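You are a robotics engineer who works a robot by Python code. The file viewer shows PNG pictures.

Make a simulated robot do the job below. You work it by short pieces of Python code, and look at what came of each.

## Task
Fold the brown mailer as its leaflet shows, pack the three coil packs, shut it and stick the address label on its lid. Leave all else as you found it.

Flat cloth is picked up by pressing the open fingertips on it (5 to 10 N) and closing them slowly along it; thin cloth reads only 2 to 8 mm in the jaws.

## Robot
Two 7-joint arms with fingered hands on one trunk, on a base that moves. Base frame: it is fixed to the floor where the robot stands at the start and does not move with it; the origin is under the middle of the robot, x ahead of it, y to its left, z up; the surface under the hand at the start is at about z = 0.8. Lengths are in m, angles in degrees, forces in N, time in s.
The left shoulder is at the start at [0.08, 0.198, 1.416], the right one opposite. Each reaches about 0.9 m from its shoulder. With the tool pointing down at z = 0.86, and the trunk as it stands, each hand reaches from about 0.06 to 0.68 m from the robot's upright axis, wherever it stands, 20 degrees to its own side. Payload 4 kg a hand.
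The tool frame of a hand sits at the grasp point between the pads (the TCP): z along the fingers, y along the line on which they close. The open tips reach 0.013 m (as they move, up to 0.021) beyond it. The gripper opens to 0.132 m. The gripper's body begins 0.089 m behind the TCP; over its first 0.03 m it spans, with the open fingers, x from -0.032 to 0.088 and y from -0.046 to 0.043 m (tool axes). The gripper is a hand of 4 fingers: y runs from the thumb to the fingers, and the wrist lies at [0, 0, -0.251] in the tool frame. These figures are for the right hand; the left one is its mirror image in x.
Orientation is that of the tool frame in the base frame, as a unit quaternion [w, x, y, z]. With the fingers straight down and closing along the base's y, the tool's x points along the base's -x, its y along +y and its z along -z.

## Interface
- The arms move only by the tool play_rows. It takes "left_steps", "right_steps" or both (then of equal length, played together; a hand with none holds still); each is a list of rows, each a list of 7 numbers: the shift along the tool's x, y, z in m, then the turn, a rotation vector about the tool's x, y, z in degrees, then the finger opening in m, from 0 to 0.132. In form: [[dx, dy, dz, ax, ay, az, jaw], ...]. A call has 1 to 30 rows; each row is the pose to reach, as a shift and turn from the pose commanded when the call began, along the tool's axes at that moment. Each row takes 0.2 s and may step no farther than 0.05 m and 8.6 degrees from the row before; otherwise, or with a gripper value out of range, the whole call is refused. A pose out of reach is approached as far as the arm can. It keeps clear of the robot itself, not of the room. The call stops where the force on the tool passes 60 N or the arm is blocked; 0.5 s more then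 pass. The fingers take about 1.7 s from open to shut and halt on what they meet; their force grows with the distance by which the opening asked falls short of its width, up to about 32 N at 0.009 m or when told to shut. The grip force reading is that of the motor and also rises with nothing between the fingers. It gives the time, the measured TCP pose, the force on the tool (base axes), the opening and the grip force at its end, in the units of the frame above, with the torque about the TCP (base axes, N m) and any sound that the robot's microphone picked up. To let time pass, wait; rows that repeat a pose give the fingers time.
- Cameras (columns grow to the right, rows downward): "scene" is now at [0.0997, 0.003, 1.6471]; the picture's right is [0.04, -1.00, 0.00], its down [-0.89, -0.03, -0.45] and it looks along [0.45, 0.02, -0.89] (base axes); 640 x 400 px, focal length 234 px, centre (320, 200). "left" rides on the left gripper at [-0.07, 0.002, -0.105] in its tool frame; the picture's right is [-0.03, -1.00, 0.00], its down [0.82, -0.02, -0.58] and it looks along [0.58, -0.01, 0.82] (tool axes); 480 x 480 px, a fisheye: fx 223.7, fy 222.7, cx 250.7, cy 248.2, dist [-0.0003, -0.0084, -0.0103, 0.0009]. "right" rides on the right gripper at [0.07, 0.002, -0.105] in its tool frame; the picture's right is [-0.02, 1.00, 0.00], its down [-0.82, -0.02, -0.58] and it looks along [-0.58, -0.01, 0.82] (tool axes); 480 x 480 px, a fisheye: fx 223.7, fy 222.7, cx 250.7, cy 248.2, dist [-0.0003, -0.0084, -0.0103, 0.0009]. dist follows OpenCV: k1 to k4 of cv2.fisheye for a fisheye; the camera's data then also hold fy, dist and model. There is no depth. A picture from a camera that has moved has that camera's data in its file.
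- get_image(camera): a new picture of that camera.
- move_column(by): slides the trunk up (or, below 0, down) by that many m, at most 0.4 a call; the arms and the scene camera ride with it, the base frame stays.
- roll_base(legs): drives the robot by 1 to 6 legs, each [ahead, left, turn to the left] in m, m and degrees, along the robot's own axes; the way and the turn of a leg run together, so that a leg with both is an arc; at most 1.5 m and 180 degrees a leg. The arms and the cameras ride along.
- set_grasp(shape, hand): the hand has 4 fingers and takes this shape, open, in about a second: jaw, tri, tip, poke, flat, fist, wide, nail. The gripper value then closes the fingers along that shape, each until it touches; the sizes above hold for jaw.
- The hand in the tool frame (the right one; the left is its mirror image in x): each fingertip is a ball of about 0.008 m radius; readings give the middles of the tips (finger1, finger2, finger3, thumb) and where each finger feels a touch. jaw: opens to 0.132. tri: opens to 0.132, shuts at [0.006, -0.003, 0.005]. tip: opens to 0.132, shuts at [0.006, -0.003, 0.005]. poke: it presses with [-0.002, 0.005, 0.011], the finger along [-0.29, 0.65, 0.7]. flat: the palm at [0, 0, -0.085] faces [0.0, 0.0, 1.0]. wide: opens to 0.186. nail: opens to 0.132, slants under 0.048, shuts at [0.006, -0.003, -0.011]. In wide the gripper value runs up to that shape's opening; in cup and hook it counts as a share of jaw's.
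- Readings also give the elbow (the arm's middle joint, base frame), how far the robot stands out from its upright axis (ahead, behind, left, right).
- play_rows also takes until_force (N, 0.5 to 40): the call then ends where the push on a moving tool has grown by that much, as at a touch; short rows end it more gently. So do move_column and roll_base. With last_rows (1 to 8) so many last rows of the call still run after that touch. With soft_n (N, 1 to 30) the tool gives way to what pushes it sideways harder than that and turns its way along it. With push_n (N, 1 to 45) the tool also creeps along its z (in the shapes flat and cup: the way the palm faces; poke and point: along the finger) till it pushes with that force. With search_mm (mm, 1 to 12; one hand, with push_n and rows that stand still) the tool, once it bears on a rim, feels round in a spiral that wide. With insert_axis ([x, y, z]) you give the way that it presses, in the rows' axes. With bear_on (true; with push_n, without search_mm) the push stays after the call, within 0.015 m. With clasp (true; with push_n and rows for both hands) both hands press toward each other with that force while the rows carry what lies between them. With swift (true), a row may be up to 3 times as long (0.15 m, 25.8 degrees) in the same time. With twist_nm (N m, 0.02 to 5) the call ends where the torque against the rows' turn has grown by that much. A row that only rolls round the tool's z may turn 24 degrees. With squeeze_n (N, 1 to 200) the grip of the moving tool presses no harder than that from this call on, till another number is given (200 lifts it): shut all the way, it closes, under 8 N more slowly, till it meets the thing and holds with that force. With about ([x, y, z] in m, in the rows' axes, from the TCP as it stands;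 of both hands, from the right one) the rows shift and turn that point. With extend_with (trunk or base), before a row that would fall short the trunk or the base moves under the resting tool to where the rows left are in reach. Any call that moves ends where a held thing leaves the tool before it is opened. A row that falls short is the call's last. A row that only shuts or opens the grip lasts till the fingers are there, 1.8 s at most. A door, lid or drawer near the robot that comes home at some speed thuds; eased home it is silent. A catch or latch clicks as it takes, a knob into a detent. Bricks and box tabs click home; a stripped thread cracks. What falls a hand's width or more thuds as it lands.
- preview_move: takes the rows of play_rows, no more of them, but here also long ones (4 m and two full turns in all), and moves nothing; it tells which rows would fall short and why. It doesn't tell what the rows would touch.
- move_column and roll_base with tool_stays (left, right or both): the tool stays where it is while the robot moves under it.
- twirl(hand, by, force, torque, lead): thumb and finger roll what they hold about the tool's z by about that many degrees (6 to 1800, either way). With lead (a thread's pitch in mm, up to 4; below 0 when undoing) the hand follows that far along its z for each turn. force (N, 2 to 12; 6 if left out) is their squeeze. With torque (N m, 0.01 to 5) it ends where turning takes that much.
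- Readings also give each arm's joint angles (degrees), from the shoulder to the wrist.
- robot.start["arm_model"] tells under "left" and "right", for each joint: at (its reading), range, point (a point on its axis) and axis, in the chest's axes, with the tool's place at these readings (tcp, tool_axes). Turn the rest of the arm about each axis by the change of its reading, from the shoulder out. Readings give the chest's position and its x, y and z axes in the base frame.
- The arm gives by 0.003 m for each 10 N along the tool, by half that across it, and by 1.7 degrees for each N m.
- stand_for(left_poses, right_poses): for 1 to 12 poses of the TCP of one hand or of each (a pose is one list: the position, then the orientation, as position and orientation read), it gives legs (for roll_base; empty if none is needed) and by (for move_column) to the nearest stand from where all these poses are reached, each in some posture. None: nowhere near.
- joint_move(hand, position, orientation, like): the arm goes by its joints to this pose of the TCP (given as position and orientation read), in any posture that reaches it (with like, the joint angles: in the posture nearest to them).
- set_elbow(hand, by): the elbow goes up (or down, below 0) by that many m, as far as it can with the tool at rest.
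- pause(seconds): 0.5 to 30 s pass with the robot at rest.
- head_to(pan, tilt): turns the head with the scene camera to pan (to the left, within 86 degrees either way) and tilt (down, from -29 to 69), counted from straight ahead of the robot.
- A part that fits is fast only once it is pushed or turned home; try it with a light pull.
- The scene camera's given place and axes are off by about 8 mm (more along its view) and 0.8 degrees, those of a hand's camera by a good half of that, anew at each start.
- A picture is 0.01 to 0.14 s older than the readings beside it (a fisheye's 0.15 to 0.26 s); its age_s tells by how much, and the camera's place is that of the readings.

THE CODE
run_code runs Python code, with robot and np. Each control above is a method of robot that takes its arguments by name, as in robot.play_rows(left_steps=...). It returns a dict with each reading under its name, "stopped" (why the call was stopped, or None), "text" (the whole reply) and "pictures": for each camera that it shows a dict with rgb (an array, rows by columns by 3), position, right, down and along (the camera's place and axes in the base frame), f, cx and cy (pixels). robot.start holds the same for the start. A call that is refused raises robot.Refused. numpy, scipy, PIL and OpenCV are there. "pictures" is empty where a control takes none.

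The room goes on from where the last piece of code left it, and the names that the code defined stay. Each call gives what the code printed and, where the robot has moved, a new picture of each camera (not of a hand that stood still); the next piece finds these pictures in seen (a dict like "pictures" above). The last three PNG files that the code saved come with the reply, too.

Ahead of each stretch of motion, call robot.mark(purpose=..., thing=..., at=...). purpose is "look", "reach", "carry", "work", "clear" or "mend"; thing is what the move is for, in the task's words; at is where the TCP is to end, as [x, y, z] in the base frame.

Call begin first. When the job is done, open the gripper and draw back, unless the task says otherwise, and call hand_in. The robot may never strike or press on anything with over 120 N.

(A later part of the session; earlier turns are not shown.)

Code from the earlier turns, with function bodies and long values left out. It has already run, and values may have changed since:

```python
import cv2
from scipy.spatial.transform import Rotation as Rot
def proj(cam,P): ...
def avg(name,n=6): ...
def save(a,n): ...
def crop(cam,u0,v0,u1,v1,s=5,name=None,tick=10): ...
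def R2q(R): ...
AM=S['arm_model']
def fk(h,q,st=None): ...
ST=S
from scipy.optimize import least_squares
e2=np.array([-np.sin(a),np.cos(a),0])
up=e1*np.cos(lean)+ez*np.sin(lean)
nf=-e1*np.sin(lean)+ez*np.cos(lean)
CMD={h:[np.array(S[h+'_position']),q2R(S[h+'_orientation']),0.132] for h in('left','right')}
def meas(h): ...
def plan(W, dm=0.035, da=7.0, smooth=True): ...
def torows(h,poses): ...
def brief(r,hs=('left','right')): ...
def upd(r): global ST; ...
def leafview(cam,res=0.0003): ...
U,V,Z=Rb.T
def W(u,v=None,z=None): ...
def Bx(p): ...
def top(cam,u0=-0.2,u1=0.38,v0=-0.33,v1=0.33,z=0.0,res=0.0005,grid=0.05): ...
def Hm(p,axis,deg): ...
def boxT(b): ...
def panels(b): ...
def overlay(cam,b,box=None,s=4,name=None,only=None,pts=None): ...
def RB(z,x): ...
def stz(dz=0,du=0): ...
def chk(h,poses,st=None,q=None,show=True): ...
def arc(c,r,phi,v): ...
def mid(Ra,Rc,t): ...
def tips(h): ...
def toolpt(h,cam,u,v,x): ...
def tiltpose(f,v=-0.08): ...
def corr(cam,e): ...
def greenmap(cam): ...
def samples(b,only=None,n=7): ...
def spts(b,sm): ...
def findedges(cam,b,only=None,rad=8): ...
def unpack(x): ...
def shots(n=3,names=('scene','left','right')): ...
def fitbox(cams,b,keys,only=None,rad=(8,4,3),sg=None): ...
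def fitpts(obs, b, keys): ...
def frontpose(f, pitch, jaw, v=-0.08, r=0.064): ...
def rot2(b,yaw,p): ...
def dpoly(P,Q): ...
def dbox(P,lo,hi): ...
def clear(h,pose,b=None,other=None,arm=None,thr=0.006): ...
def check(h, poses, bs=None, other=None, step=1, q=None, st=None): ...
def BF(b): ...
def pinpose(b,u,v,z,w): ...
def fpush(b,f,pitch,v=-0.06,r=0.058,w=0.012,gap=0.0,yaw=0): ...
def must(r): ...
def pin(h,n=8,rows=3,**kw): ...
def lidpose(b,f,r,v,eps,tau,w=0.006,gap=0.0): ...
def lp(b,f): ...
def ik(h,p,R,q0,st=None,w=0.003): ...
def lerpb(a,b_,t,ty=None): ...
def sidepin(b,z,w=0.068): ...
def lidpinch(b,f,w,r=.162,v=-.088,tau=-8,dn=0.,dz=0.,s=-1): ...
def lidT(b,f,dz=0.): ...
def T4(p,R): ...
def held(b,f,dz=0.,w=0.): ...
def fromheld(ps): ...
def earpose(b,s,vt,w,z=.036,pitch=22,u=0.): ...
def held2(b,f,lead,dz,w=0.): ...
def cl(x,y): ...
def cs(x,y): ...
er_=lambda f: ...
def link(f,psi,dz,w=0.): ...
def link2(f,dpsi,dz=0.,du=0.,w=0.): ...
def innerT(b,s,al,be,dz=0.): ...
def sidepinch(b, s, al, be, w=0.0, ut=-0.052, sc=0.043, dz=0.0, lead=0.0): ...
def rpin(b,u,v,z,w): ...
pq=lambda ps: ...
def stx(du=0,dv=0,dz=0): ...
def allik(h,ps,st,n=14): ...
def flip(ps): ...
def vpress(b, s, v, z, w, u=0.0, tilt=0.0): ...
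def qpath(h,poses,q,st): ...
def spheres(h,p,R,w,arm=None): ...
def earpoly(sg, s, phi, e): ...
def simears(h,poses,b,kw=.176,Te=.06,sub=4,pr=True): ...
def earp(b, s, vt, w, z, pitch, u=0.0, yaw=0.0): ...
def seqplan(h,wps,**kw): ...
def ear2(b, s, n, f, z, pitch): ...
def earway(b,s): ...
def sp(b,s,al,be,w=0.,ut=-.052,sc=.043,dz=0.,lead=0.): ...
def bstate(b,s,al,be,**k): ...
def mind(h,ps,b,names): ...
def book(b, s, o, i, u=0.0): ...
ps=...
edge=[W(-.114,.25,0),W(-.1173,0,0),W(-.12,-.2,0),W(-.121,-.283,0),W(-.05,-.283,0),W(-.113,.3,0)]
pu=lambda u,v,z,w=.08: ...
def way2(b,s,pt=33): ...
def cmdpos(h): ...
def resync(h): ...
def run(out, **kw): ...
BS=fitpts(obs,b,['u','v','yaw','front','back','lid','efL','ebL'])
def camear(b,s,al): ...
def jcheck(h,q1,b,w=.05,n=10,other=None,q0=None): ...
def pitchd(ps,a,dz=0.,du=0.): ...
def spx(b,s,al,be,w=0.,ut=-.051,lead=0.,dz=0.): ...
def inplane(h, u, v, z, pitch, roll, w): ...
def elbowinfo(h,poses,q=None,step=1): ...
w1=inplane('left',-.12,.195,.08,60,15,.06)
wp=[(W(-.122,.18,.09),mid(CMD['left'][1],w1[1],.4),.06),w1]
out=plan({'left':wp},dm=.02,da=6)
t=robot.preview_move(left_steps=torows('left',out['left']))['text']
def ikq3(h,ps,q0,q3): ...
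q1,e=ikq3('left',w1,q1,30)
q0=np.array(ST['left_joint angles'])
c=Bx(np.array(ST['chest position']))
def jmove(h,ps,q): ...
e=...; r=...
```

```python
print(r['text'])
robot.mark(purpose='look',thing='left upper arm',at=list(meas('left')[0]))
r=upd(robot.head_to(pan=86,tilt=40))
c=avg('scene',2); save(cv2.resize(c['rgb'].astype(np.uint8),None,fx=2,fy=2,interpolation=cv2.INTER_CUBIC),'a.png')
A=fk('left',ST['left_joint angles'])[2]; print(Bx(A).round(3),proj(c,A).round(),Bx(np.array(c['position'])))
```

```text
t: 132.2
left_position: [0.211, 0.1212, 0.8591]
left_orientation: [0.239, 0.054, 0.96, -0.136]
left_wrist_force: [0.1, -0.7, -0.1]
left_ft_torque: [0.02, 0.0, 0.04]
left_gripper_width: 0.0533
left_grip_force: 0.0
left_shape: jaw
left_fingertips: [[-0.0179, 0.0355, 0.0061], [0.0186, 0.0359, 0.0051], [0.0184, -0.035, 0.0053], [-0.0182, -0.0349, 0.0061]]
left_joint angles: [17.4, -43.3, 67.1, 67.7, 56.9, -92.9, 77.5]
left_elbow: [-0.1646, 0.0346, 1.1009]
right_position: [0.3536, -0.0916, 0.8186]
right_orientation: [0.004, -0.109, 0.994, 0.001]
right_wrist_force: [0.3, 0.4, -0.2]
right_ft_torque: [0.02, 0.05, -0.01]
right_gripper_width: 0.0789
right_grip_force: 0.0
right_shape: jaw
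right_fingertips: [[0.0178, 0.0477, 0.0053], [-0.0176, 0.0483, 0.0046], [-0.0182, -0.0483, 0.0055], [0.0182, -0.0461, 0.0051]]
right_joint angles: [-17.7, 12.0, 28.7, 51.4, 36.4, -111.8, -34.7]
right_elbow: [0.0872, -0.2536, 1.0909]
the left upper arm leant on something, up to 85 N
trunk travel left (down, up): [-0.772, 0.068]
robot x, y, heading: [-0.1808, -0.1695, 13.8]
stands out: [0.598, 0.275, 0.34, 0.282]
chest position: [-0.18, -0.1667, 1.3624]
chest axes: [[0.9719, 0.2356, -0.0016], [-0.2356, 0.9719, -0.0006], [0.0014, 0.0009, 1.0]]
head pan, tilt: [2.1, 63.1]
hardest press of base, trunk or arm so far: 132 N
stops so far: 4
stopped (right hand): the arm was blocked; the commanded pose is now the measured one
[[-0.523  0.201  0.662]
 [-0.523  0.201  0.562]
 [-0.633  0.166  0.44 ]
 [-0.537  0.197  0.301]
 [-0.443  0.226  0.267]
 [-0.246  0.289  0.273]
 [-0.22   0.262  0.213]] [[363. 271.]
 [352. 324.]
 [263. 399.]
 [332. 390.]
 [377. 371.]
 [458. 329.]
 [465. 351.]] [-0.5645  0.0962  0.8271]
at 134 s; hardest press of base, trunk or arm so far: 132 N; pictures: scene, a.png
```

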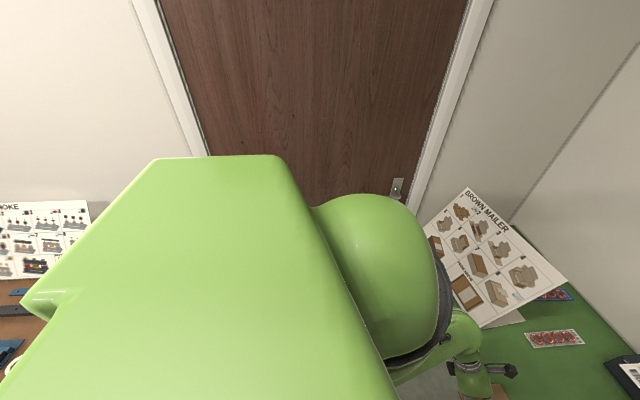

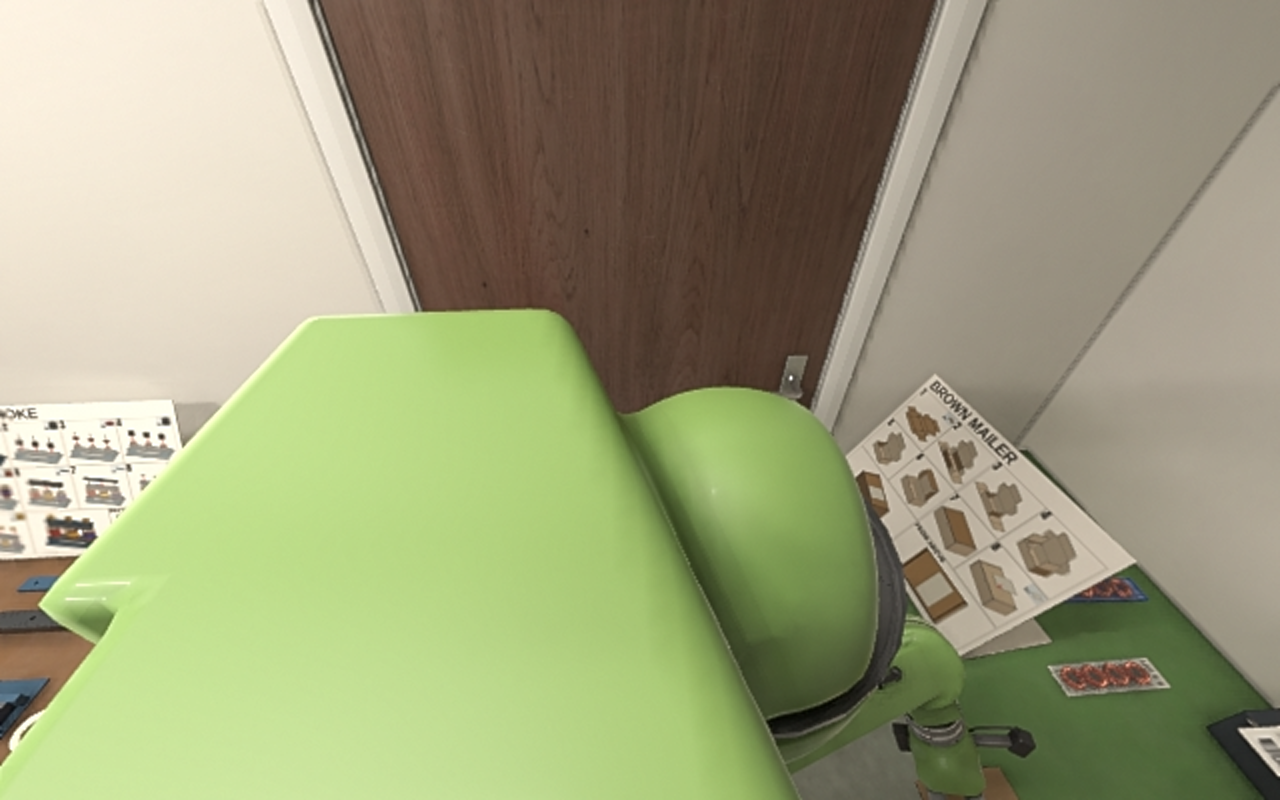

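```python
r=upd(robot.head_to(pan=2,tilt=58))
def ikq3(h,ps,q0,q3,st=None,w=.0015):
    rg=np.array(AM[h]['range'])
    def f(q):
        a,B,_=fk(h,q,st); return np.r_[(a-ps[0])*100,Rot.from_matrix(B.T@ps[1]).as_rotvec()*20,w*(q[2]-q3)]
    s=least_squares(f,np.clip(q0,rg[:,0]+1,rg[:,1]-1),bounds=(rg[:,0],rg[:,1])); return s.x,np.linalg.norm(s.fun[:6])
def audit(h,poses,bs=None,other=None,step=1,st=None,q=None,thr=.006,q3=None):
    # joints for the least favourable elbow, and clearances
    q=np.array(ST[h+'_joint angles']) if q is None else q; oh='left' if h=='right' else 'right'; qo=np.array(ST[oh+'_joint angles']); lo=99
    q3=max(70,q[2]) if q3 is None else q3
    for i,ps in enumerate(poses):
        q,e=ikq3(h,ps,q,q3,st); lo=min(lo,q[1]); os_=None
        if other is not None:
            op=other[i] if isinstance(other[0],(tuple,list)) else other
            qo,_=ik(oh,op[0],op[1],qo,st); os_=spheres(oh,*op,fk(oh,qo,st)[2])
        c=clear(h,ps,bs[i] if isinstance(bs,list) else bs,os_,fk(h,q,st)[2],thr)
        if i%step==0 or i==len(poses)-1 or c or e>.1: print(i,h[0],Bx(ps[0]).round(3),'e%.1f'%e if e>.1 else '',q.round().astype(int),c)
    print('lowest q2',round(lo)); return lo
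def liftp(b,s,al,u,yaw,pitch,r=.13,gap=0.,w=0.):
    # closed upper tips under / behind the straight flap
    a=np.radians(al); n=.0095+gap; v=.1115+r*np.cos(a)+n*np.sin(a); z=.002+r*np.sin(a)-n*np.cos(a)
    return earp(b,s,v,w,z,pitch,u,yaw)
resync('left'); p,R=CMD['left'][:2]
st0=liftp(BS,1,0,-.043,33,14,r=.175,gap=.008); st1=liftp(BS,1,0,-.043,33,14,r=.133,gap=.005)
wp=[(p+U*.03+V*.025+Z*.005,R,.05),(W(-.135,.275,.05),mid(R,st0[1],.55),.025),st0,st1]
out=plan({'left':wp},dm=.025,da=7); audit('left',out['left'],BS,step=2,thr=.01)
LA=[(0,-.043,33,14),(15,-.04,30,15),(35,-.03,22,17),(55,-.02,14,19),(75,-.01,8,20),(100,-.005,4,22)]
ps=[liftp(BS,1,*a) for a in LA]; audit('left',ps,[dict(camear(BS,1,a[0]),oL=a[0]) for a in LA],(*meas('right'),.08),q=np.array([50,0,45,30,90,-120,20.]))
```

```text
Traceback (most recent call last):
  File "code94", line 26, in <module>
    out=plan({'left':wp},dm=.025,da=7); audit('left',out['left'],BS,step=2,thr=.01)
                                        ~~~~~^^^^^^^^^^^^^^^^^^^^^^^^^^^^^^^^^^^^^^
  File "code94", line 16, in audit
    c=clear(h,ps,bs[i] if isinstance(bs,list) else bs,os_,fk(h,q,st)[2],thr)
  File "code25", line 34, in clear
    B=Bx(P); rep('table',dbox(B,np.array([-.119,-.283,-.022]),np.array([.42,1.0,0]))-r); rep('leaflet',dleaf(P)-r,.025); rep('wall',.42-B[:,0]-r,.02)
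                                                                                                       ~~~~~^^^
  File "code7", line 16, in dleaf
    d=P-A; s=d@e2; t=d@up; n=d@nf
      ~^~
ValueError: operands could not be broadcast together with shapes (62,3) (7,3)
at 136 s; hardest press of base, trunk or arm so far: 132 N; pictures: scene
```

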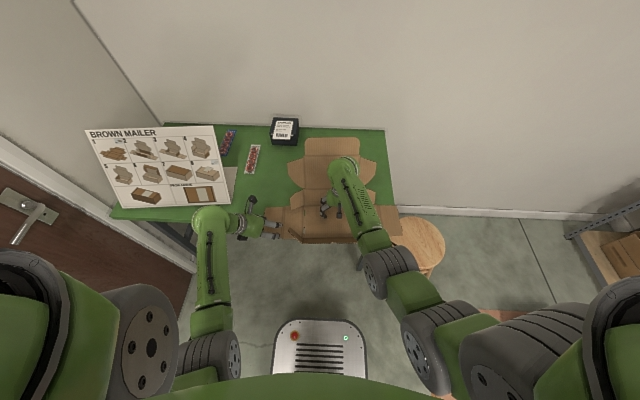

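```python
_LF=(np.array([.285,.326,.8]),e2.copy(),up.copy(),nf.copy())
def dleaf(P):
    d=P-_LF[0]; s=d@_LF[1]; t=d@_LF[2]; n=d@_LF[3]
    ds=np.maximum(0,np.maximum(-s,s-.405)); dt=np.maximum(0,np.maximum(-t,t-.305))
    return np.sqrt(ds**2+dt**2+n**2)
audit('left',out['left'],BS,step=2,thr=.01)
LA=[(0,-.043,33,14),(15,-.04,30,15),(35,-.03,22,17),(55,-.02,14,19),(75,-.01,8,20),(100,-.005,4,22)]
ps=[liftp(BS,1,*a) for a in LA]; audit('left',ps,[dict(camear(BS,1,a[0]),oL=a[0]) for a in LA],(*meas('right'),.08),q=np.array([50,0,45,30,90,-120,20.]))
print(robot.preview_move(left_steps=torows('left',out['left']+ps))['text'])
```

```text
0 l [-0.131  0.207  0.064]  [ 19 -39  70  60  57 -94  76] []
2 l [-0.123  0.241  0.063]  [ 28 -36  70  53  67 -93  58] []
4 l [-0.13   0.271  0.055]  [ 39 -32  70  40  82 -95  35] []
6 l [-0.144  0.275  0.025]  [ 46 -21  70  11  94 -97   8] ['table/dist 9']
7 l [-0.152  0.271 -0.008]  [  48   -7   55    2   99 -100   -6] ['table/dist 7']
8 l [-0.158  0.264 -0.03 ]  [  49    9   31    2  103 -104  -16] []
9 l [-0.159  0.25  -0.032]  [  48    9   29    2  105 -104  -18] ['iL/dist 9']
10 l [-0.156  0.22  -0.029]  [  44    0   38    2  107 -101  -18] ['iL/dist 0']
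lowest q2 -39
0 l [-0.156  0.217 -0.024]  [  44   -2   42    2  107 -101  -17] ['iL/dist -4']
1 l [-0.153  0.216  0.01 ]  [  42  -10   56    2  106 -104  -10] ['iL/dist -5']
2 l [-0.14   0.202  0.053]  [  38  -13   66    2  105 -109   -1] ['iL/dist -2']
3 l [-0.127  0.174  0.088]  [  32  -13   70    7  105 -114    8] ['iL/tip -2']
4 l [-0.114  0.136  0.11 ]  [  25  -12   70   12  105 -115   14] ['iL/tip -1']
5 l [-0.104  0.081  0.117]  [  16  -13   70   16  102 -110   16] ['iL/tip -1']
lowest q2 -13
every row is in reach
left fingertips at the last pose, as now bent (base frame): [[0.323, 0.026, 0.931], [0.318, 0.04, 0.898], [0.253, 0.014, 0.898], [0.258, 0.0, 0.931]]
at 136 s; hardest press of base, trunk or arm so far: 132 N; pictures: scene
```

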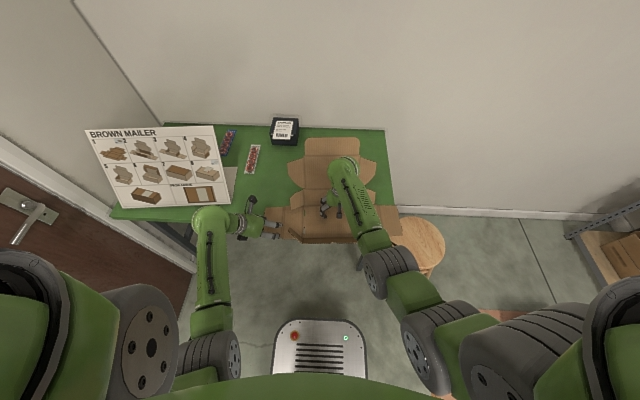

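```python
o1=plan({'left':[(p+U*.035+V*.03+Z*.008,R,.04),(p+U*.035+V*.06+Z*.004,mid(R,st0[1],.2),.02)]},dm=.018,da=6); audit('left',o1['left'],BS,thr=.01)
robot.mark(purpose='reach',thing='mailer left side wall',at=list(st1[0])); r=run(o1)
```

```text
0 l [-0.137  0.2    0.064]  [ 18 -41  70  62  57 -93  77] []
1 l [-0.125  0.21   0.067]  [ 19 -38  70  59  58 -94  77] []
2 l [-0.119  0.222  0.068]  [ 21 -35  70  57  59 -95  76] []
3 l [-0.117  0.236  0.067]  [ 25 -35  70  55  63 -94  66] []
4 l [-0.119  0.252  0.064]  [ 30 -34  70  51  68 -93  56] []
lowest q2 -41
t 138.2 stopped: None
  left p [0.2298 0.1875 0.8664] err [-1.4  0.7  2.7] 0.2 F [-0.1, -0.4, 0.3] T [-0.02, 0.0, -0.02] w 0.0203 g 0.0 q [ 30. -32.  62.  59.  69. -96.  60.]
  * left joints allow a turn about the tool's z of [240.0, -120.0]
  * the left upper arm leant on something, up to 17 N 
  * hardest press of base, trunk or arm so far 132 N
  * stops so far 4
at 138 s; hardest press of base, trunk or arm so far: 132 N; pictures: scene, left
```

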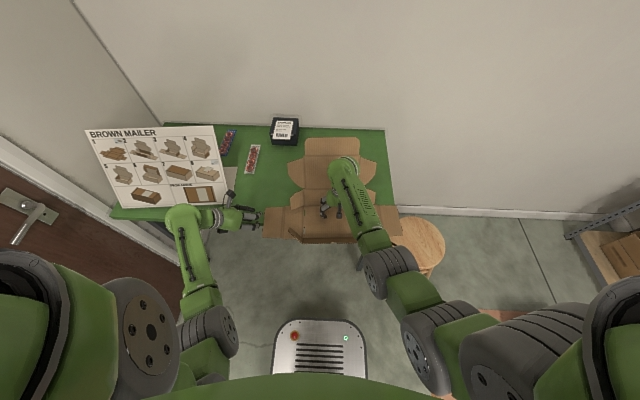

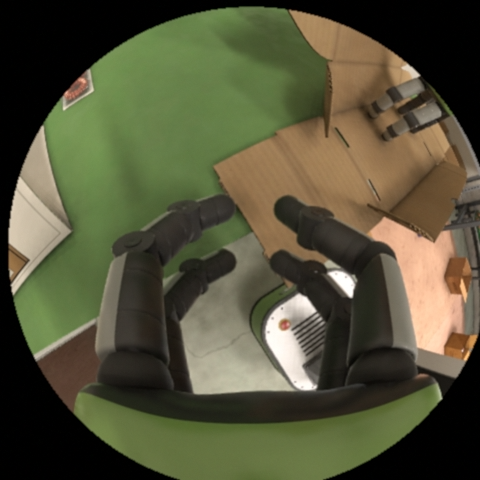

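```python
resync('right'); CMD['right'][2]=.08
robot.mark(purpose='work',thing='mailer base',at=list(CMD['right'][0])); pin('right',22)
p,R=CMD['left'][:2]
wp=[(W(-.147,.278,.04),mid(R,st0[1],.6),0.),st0,st1]
out=plan({'left':wp},dm=.025,da=7); lo=audit('left',out['left'],BS,step=2,thr=.01)
t=robot.preview_move(left_steps=torows('left',out['left']))['text']; print(t[:200])
```

```text
t 139.3 stopped: None
  right p [ 0.3544 -0.0907  0.817 ] err [-0.1 -0.1  9.5] 0.0 F [-5.2, -3.0, 23.2] T [0.27, 0.15, 0.01] w 0.0789 g 0.0 q [ -18.   13.   28.   50.   36. -110.  -36.]
  * left_mean force [-0.15, -0.05, -0.31]
  * right_mean force [-3.79, -1.64, 15.72]
  * right_still pressing with 22
  * right_touch [[0.0215, 0.0487, 0.0142], [-0.0154, 0.0492, 0.0153], [-0.0152, -0.0502, 0.0134], [0.0233, -0.052, 0.0129]]
  * right joints allow a turn about the tool's z of [210.0, -130.0]
  * hardest press of base, trunk or arm so far 132 N
  * stops so far 4
0 l [-0.128  0.263  0.062]  [ 35 -34  70  46  75 -94  46] []
2 l [-0.142  0.276  0.049]  [ 44 -29  70  31  88 -98  25] []
4 l [-0.151  0.277  0.018]  [ 48 -14  66   2  97 -99   0] []
6 l [-0.159  0.264 -0.031]  [  49   13   25    2  104 -104  -18] []
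7 l [-0.159  0.248 -0.031]  [  48   10   28    2  105 -104  -18] ['iL/dist 7']
8 l [-0.156  0.22  -0.029]  [  44    2   37    2  107 -101  -18] ['iL/dist 0']
lowest q2 -34
every row is in reach
left fingertips at the last pose, as now bent (base frame): [[0.221, 0.156, 0.787], [0.214, 0.161, 0.752], [0.191, 0.134, 0.752], [0.198, 0.128, 0.787]]
at 139 s; hardest press of base, trunk or arm so far: 132 N; pictures: scene
```

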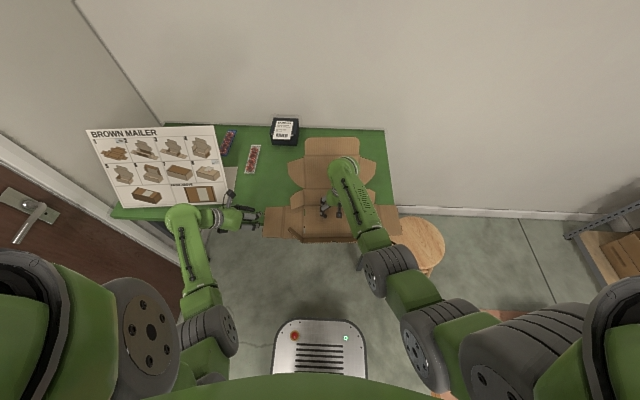

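```python
robot.mark(purpose='reach',thing='mailer left side wall',at=list(st1[0])); r=run(out)
C=shots(2); overlay(C['left'],BS,None,2,'b.png',pts=list(tips('left'))+edge); overlay(C['scene'],BS,(220,130,420,280),5,'a.png')
F,R0=BF(BS); print(((tips('left')-F(0,0,0))@R0).round(3))
```

```text
t 142.3 stopped: None
  left p [0.2019 0.1497 0.7721] err [-0.6  2.2  0.9] 0.3 F [0.8, -0.4, -0.1] T [0.01, 0.01, 0.0] w 0.0 g 32.1 q [  44.   -0.   22.   29.  108. -105.   -6.]
  * right_still pressing with 22
  * right_touch [[0.0207, 0.0505, 0.014], None, [-0.0155, -0.0502, 0.0147], None]
  * left joints allow a turn about the tool's z of [170.0, -190.0]
  * hardest press of base, trunk or arm so far 132 N
  * stops so far 4
[[-0.038  0.249 -0.012]
 [-0.045  0.257 -0.047]
 [-0.051  0.252 -0.047]
 [-0.047  0.245 -0.01 ]]
at 142 s; hardest press of base, trunk or arm so far: 132 N; pictures: scene, left, b.png, a.png
```

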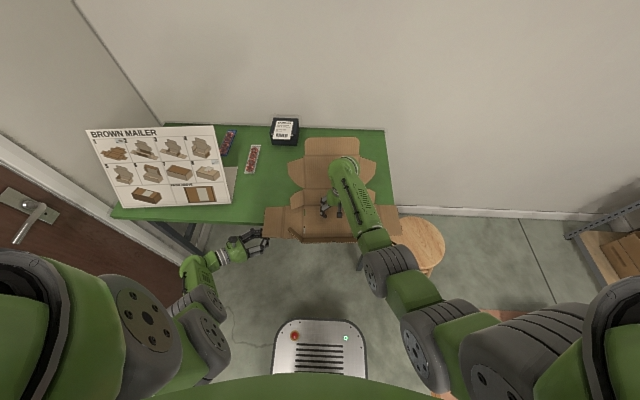

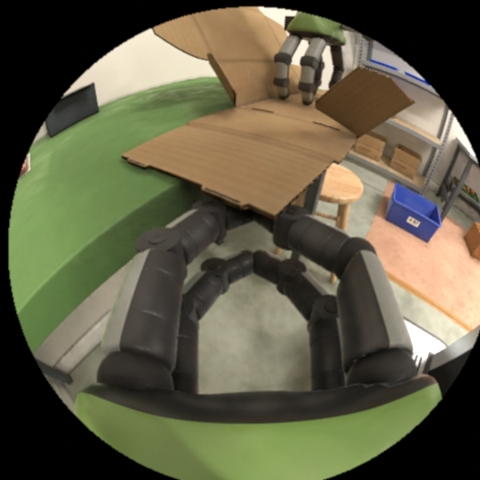

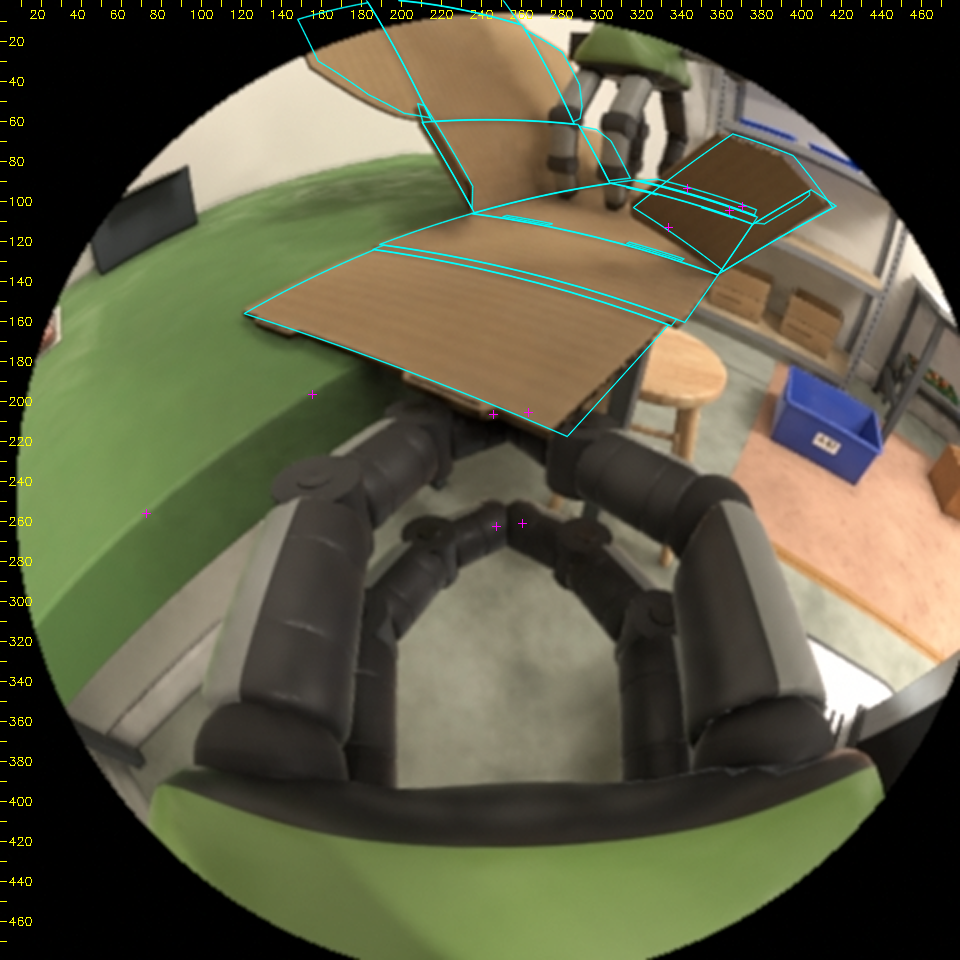

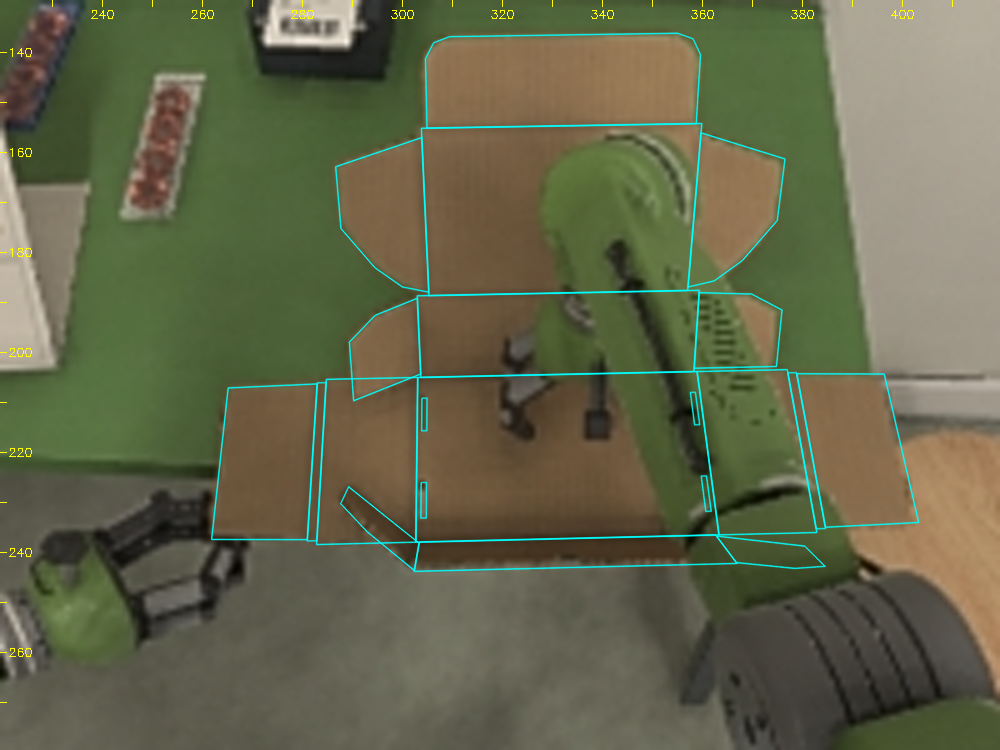

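```python
LA=[(12,-.04,31,15,.13),(30,-.032,24,17,.127),(48,-.022,16,18,.125),(65,-.014,11,20,.125)]
wp=[liftp(BS,1,*a) for a in LA]; out=plan({'left':wp},dm=.018,da=6); out['left']+=[out['left'][-1]]*2
audit('left',out['left'],None,step=4)
robot.mark(purpose='work',thing='mailer left side wall',at=list(wp[-1][0])); r=run(out)
C=shots(2); b=dict(camear(BS,1,65),oL=65)
overlay(C['left'],b,None,2,'b.png',pts=tips('left')); overlay(C['scene'],b,(220,130,420,280),5,'a.png');
```

```text
0 l [-0.155  0.219 -0.012]  [  43   -4   47    2  106 -102  -14] []
4 l [-0.14   0.199  0.05 ]  [  37  -12   65    2  104 -109   -1] []
8 l [-0.119  0.154  0.096]  [  28  -12   70    8  104 -114   10] []
10 l [-0.119  0.154  0.096]  [  28  -12   70    8  104 -114   10] []
lowest q2 -12
t 144.7 stopped: None
  left p [0.254  0.0924 0.8964] err [0.4 0.8 0.3] 0.4 F [-1.1, 1.0, -0.9] T [-0.01, 0.02, 0.02] w 0.0 g 31.8 q [  28.  -11.   48.   40.  108. -120.   25.]
  * left_mean force [-0.18, 0.81, -0.4]
  * right_mean force [-3.52, -4.56, 21.12]
  * right_still pressing with 22
  * right_touch [[0.0207, 0.0504, 0.014], None, [-0.0158, -0.0497, 0.0139], None]
  * left joints allow a turn about the tool's z of [200.0, -160.0]
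  * hardest press of base, trunk or arm so far 132 N
  * stops so far 4
at 145 s; hardest press of base, trunk or arm so far: 132 N; pictures: scene, left, b.png, a.png
```

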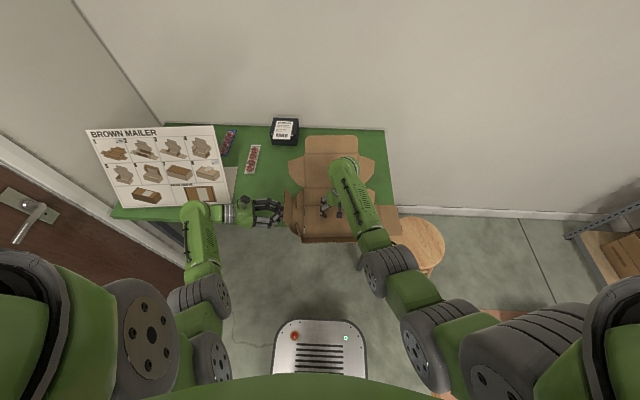

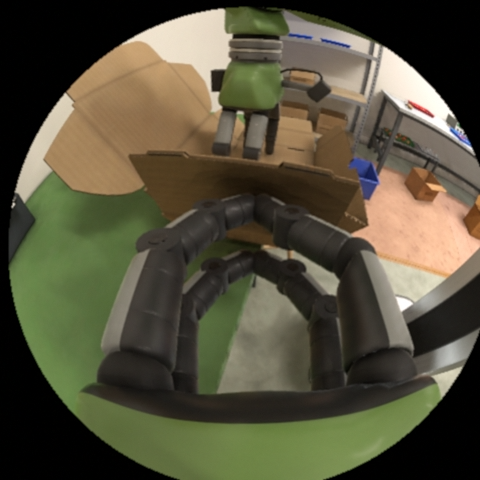

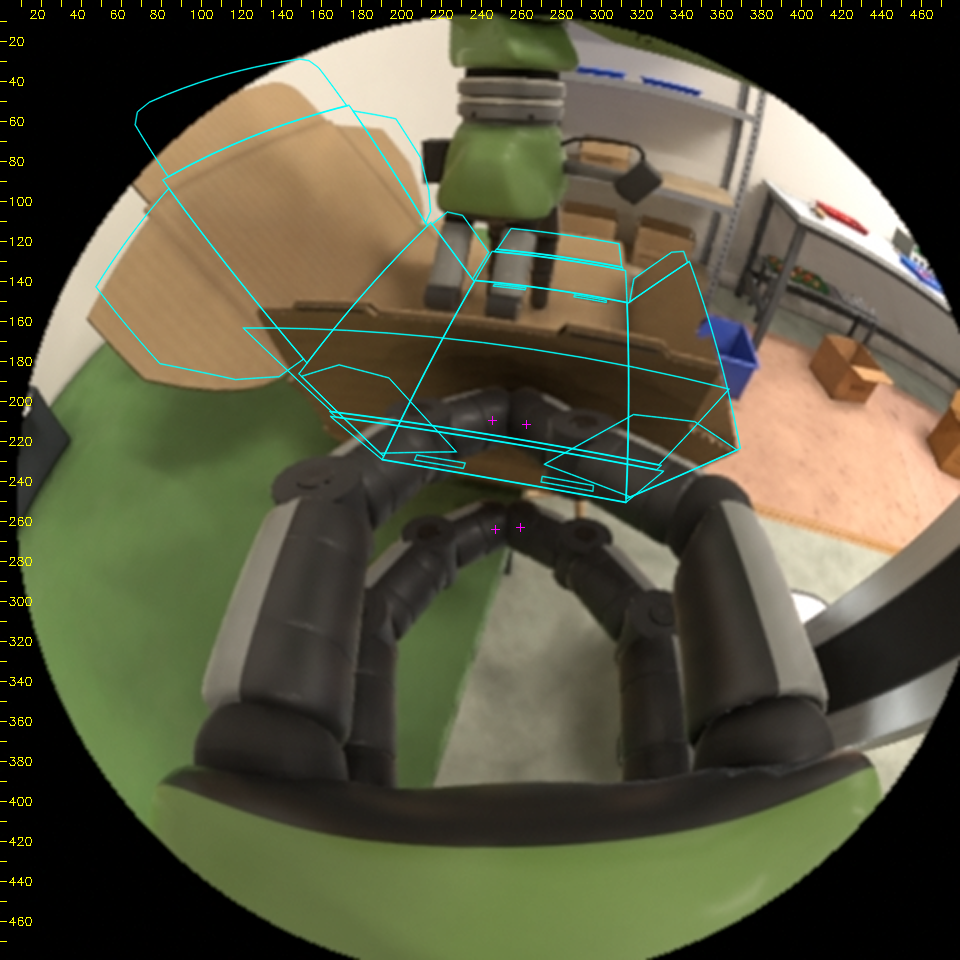

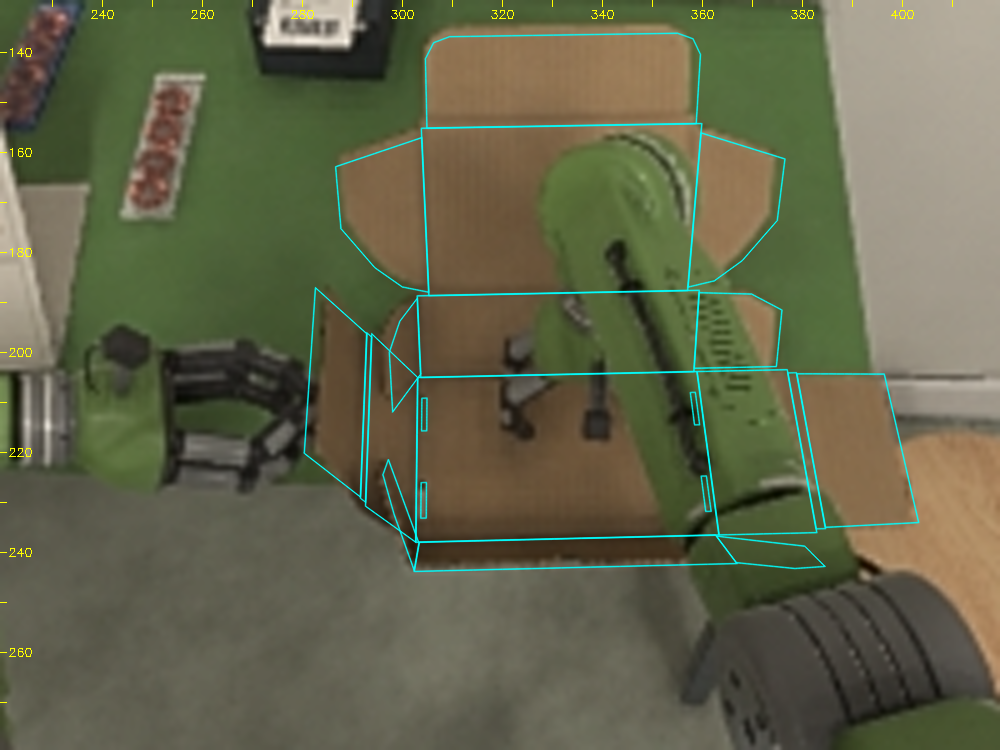

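```python
b0=dict(b,oL=55,sL=12,iL=12,back=50,efL=65,ebL=65)
obs=[(C['left'],'iL',2,129,154),(C['left'],'iL',1,359,182),(C['left'],'dL',4,44,159),(C['left'],'front',2,367,224),(C['scene'],'iL',2,286,187),(C['scene'],'iL',1,284,221)]
b1=fitpts(obs[:4],b0,['oL','iL','back','front']); 
b2=fitbox([C['scene'],C['left'],C['right']],b1,['oL','sL','iL','back','lid','front','efL','ebL'],rad=(5,3))
overlay(C['left'],b2,(100,120,400,300),4,'b.png',pts=tips('left')); overlay(C['scene'],b2,(265,175,335,255),12,'a.png'); save(crop(C['scene'],265,175,335,255,12),'c.png')
```

```text
[ 1.   0.4  1.5  0.1 -1.2 -0.2  1.8 -1.4] {'oL': 55.0533, 'iL': 15.2744, 'back': 47.8842, 'front': 52.8556}
[87, 14, 8] 0.59 {'oL': 59.3877, 'sL': 5.7549, 'iL': 10.1326, 'back': 45.2937, 'lid': 8.9467, 'front': 49.4382, 'efL': 65.0, 'ebL': 69.6816}
at 145 s; hardest press of base, trunk or arm so far: 132 N; pictures: b.png, a.png, c.png
```

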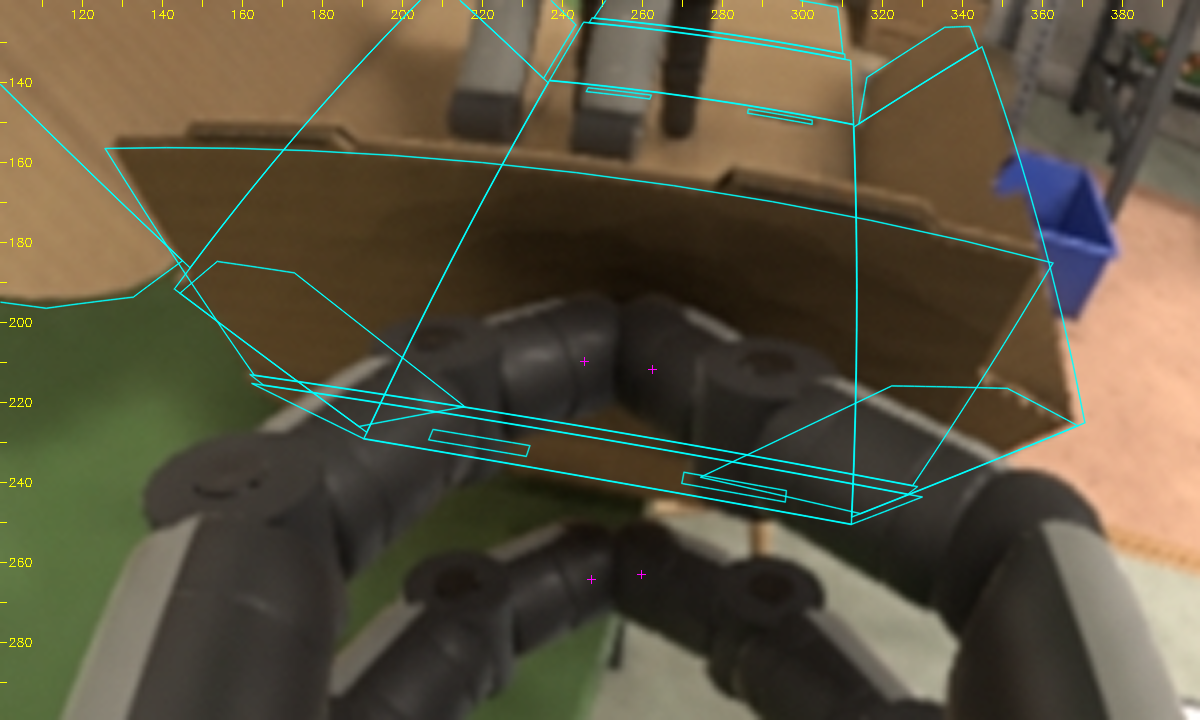

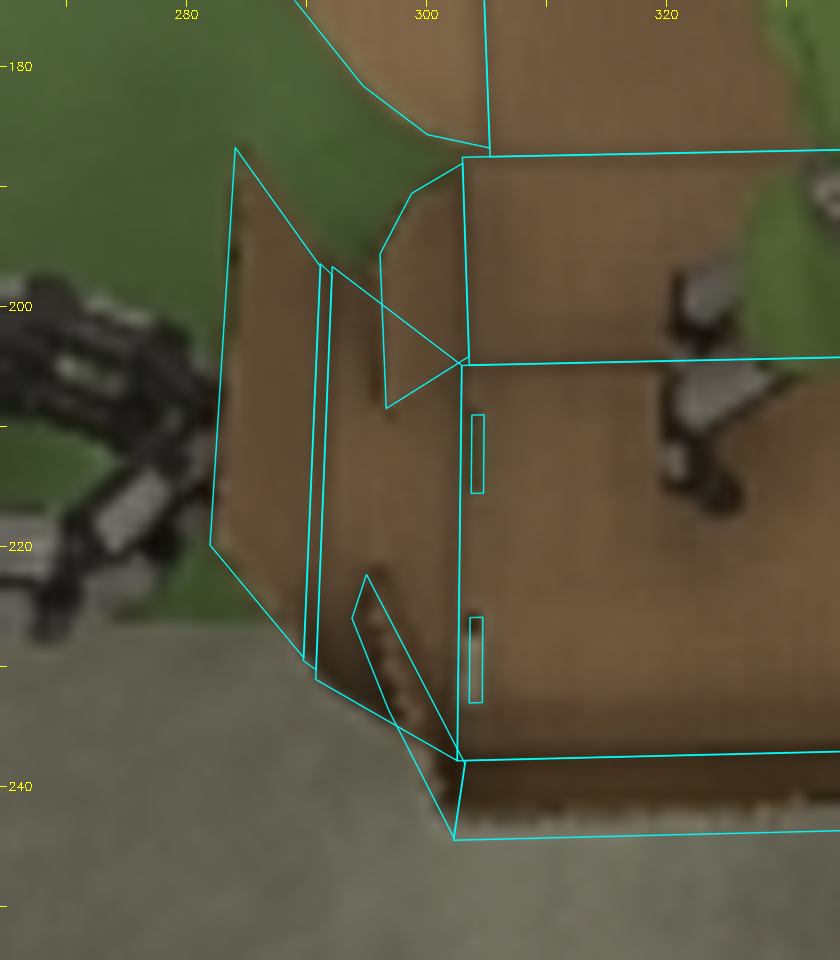

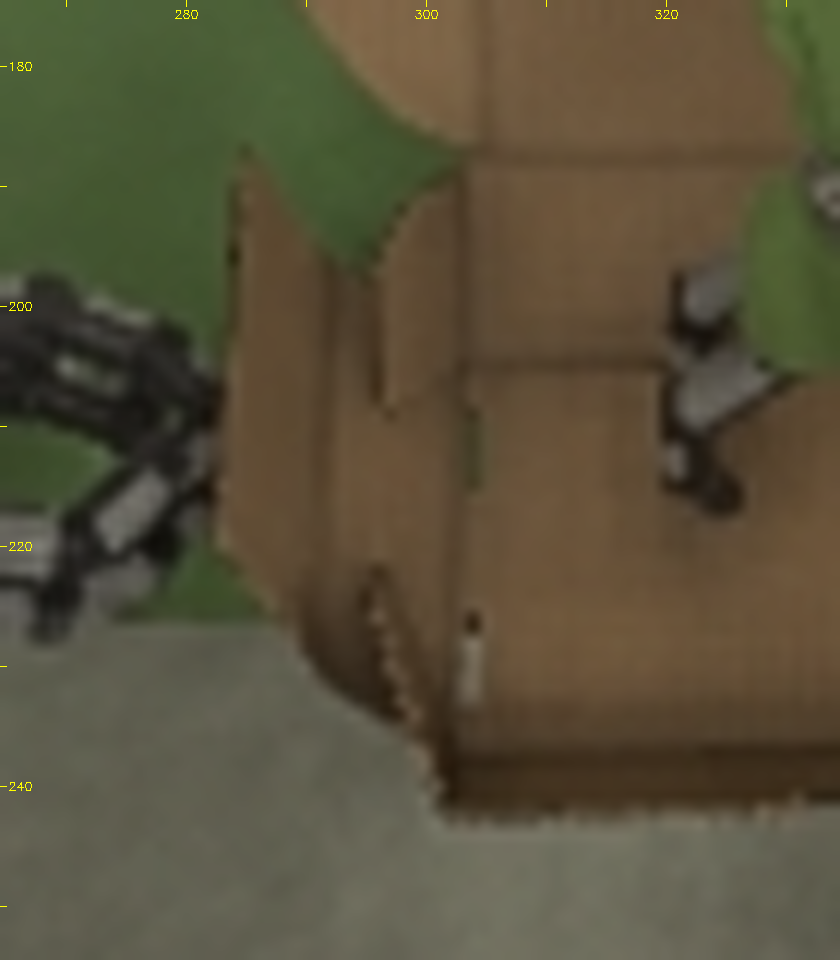

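```python
wp=[earp(BS,1,.14,0,.11,23,-.008,7),earp(BS,1,.093,0,.104,28,-.003,4)]
out=plan({'left':wp},dm=.014,da=6); out['left']+=[out['left'][-1]]*2
audit('left',out['left'],None,(*meas('right'),.08),step=4)
r=run(out)
C=shots(2); b=dict(BS,oL=97,sL=15,iL=15,efL=97,ebL=97,back=48,front=50)
b=fitbox([C['scene'],C['left'],C['right']],b,['oL','sL','iL','back','lid','front'],rad=(8,5,3))
overlay(C['left'],b,None,2,'b.png',pts=tips('left')); overlay(C['scene'],b,(265,165,345,255),10,'a.png'); save(crop(C['right'],330,80,480,380,3),'c.png')
```

```text
0 l [-0.116  0.141  0.096]  [  25  -12   70    8  103 -112   11] []
4 l [-0.104  0.09   0.092]  [  16  -12   70   12   96 -106   13] []
7 l [-0.102  0.077  0.09 ]  [  14  -12   70   13   94 -104   14] []
lowest q2 -12
t 146.8 stopped: None
  left p [0.2885 0.021  0.8898] err [-0.1 -0.2 -0.7] 0.4 F [-1.2, 2.1, 0.7] T [-0.03, -0.01, -0.03] w 0.0 g 32.0 q [  14.   -9.   48.   42.   98. -111.   26.]
  * left_mean force [-1.01, 2.32, 0.24]
  * right_mean force [-3.4, -4.52, 22.49]
  * right_still pressing with 22
  * right_touch [[0.0207, 0.0495, 0.0145], None, [-0.0155, -0.0496, 0.0145], None]
  * left joints allow a turn about the tool's z of [210.0, -160.0]
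  * hardest press of base, trunk or arm so far 132 N
  * stops so far 4
[85, 7, 5] 0.58 {'oL': 90.0212, 'sL': 4.0235, 'iL': 4.48, 'back': 47.8903, 'lid': 7.1477, 'front': 55.7692}
at 147 s; hardest press of base, trunk or arm so far: 132 N; pictures: scene, left, b.png, a.png, c.png
```

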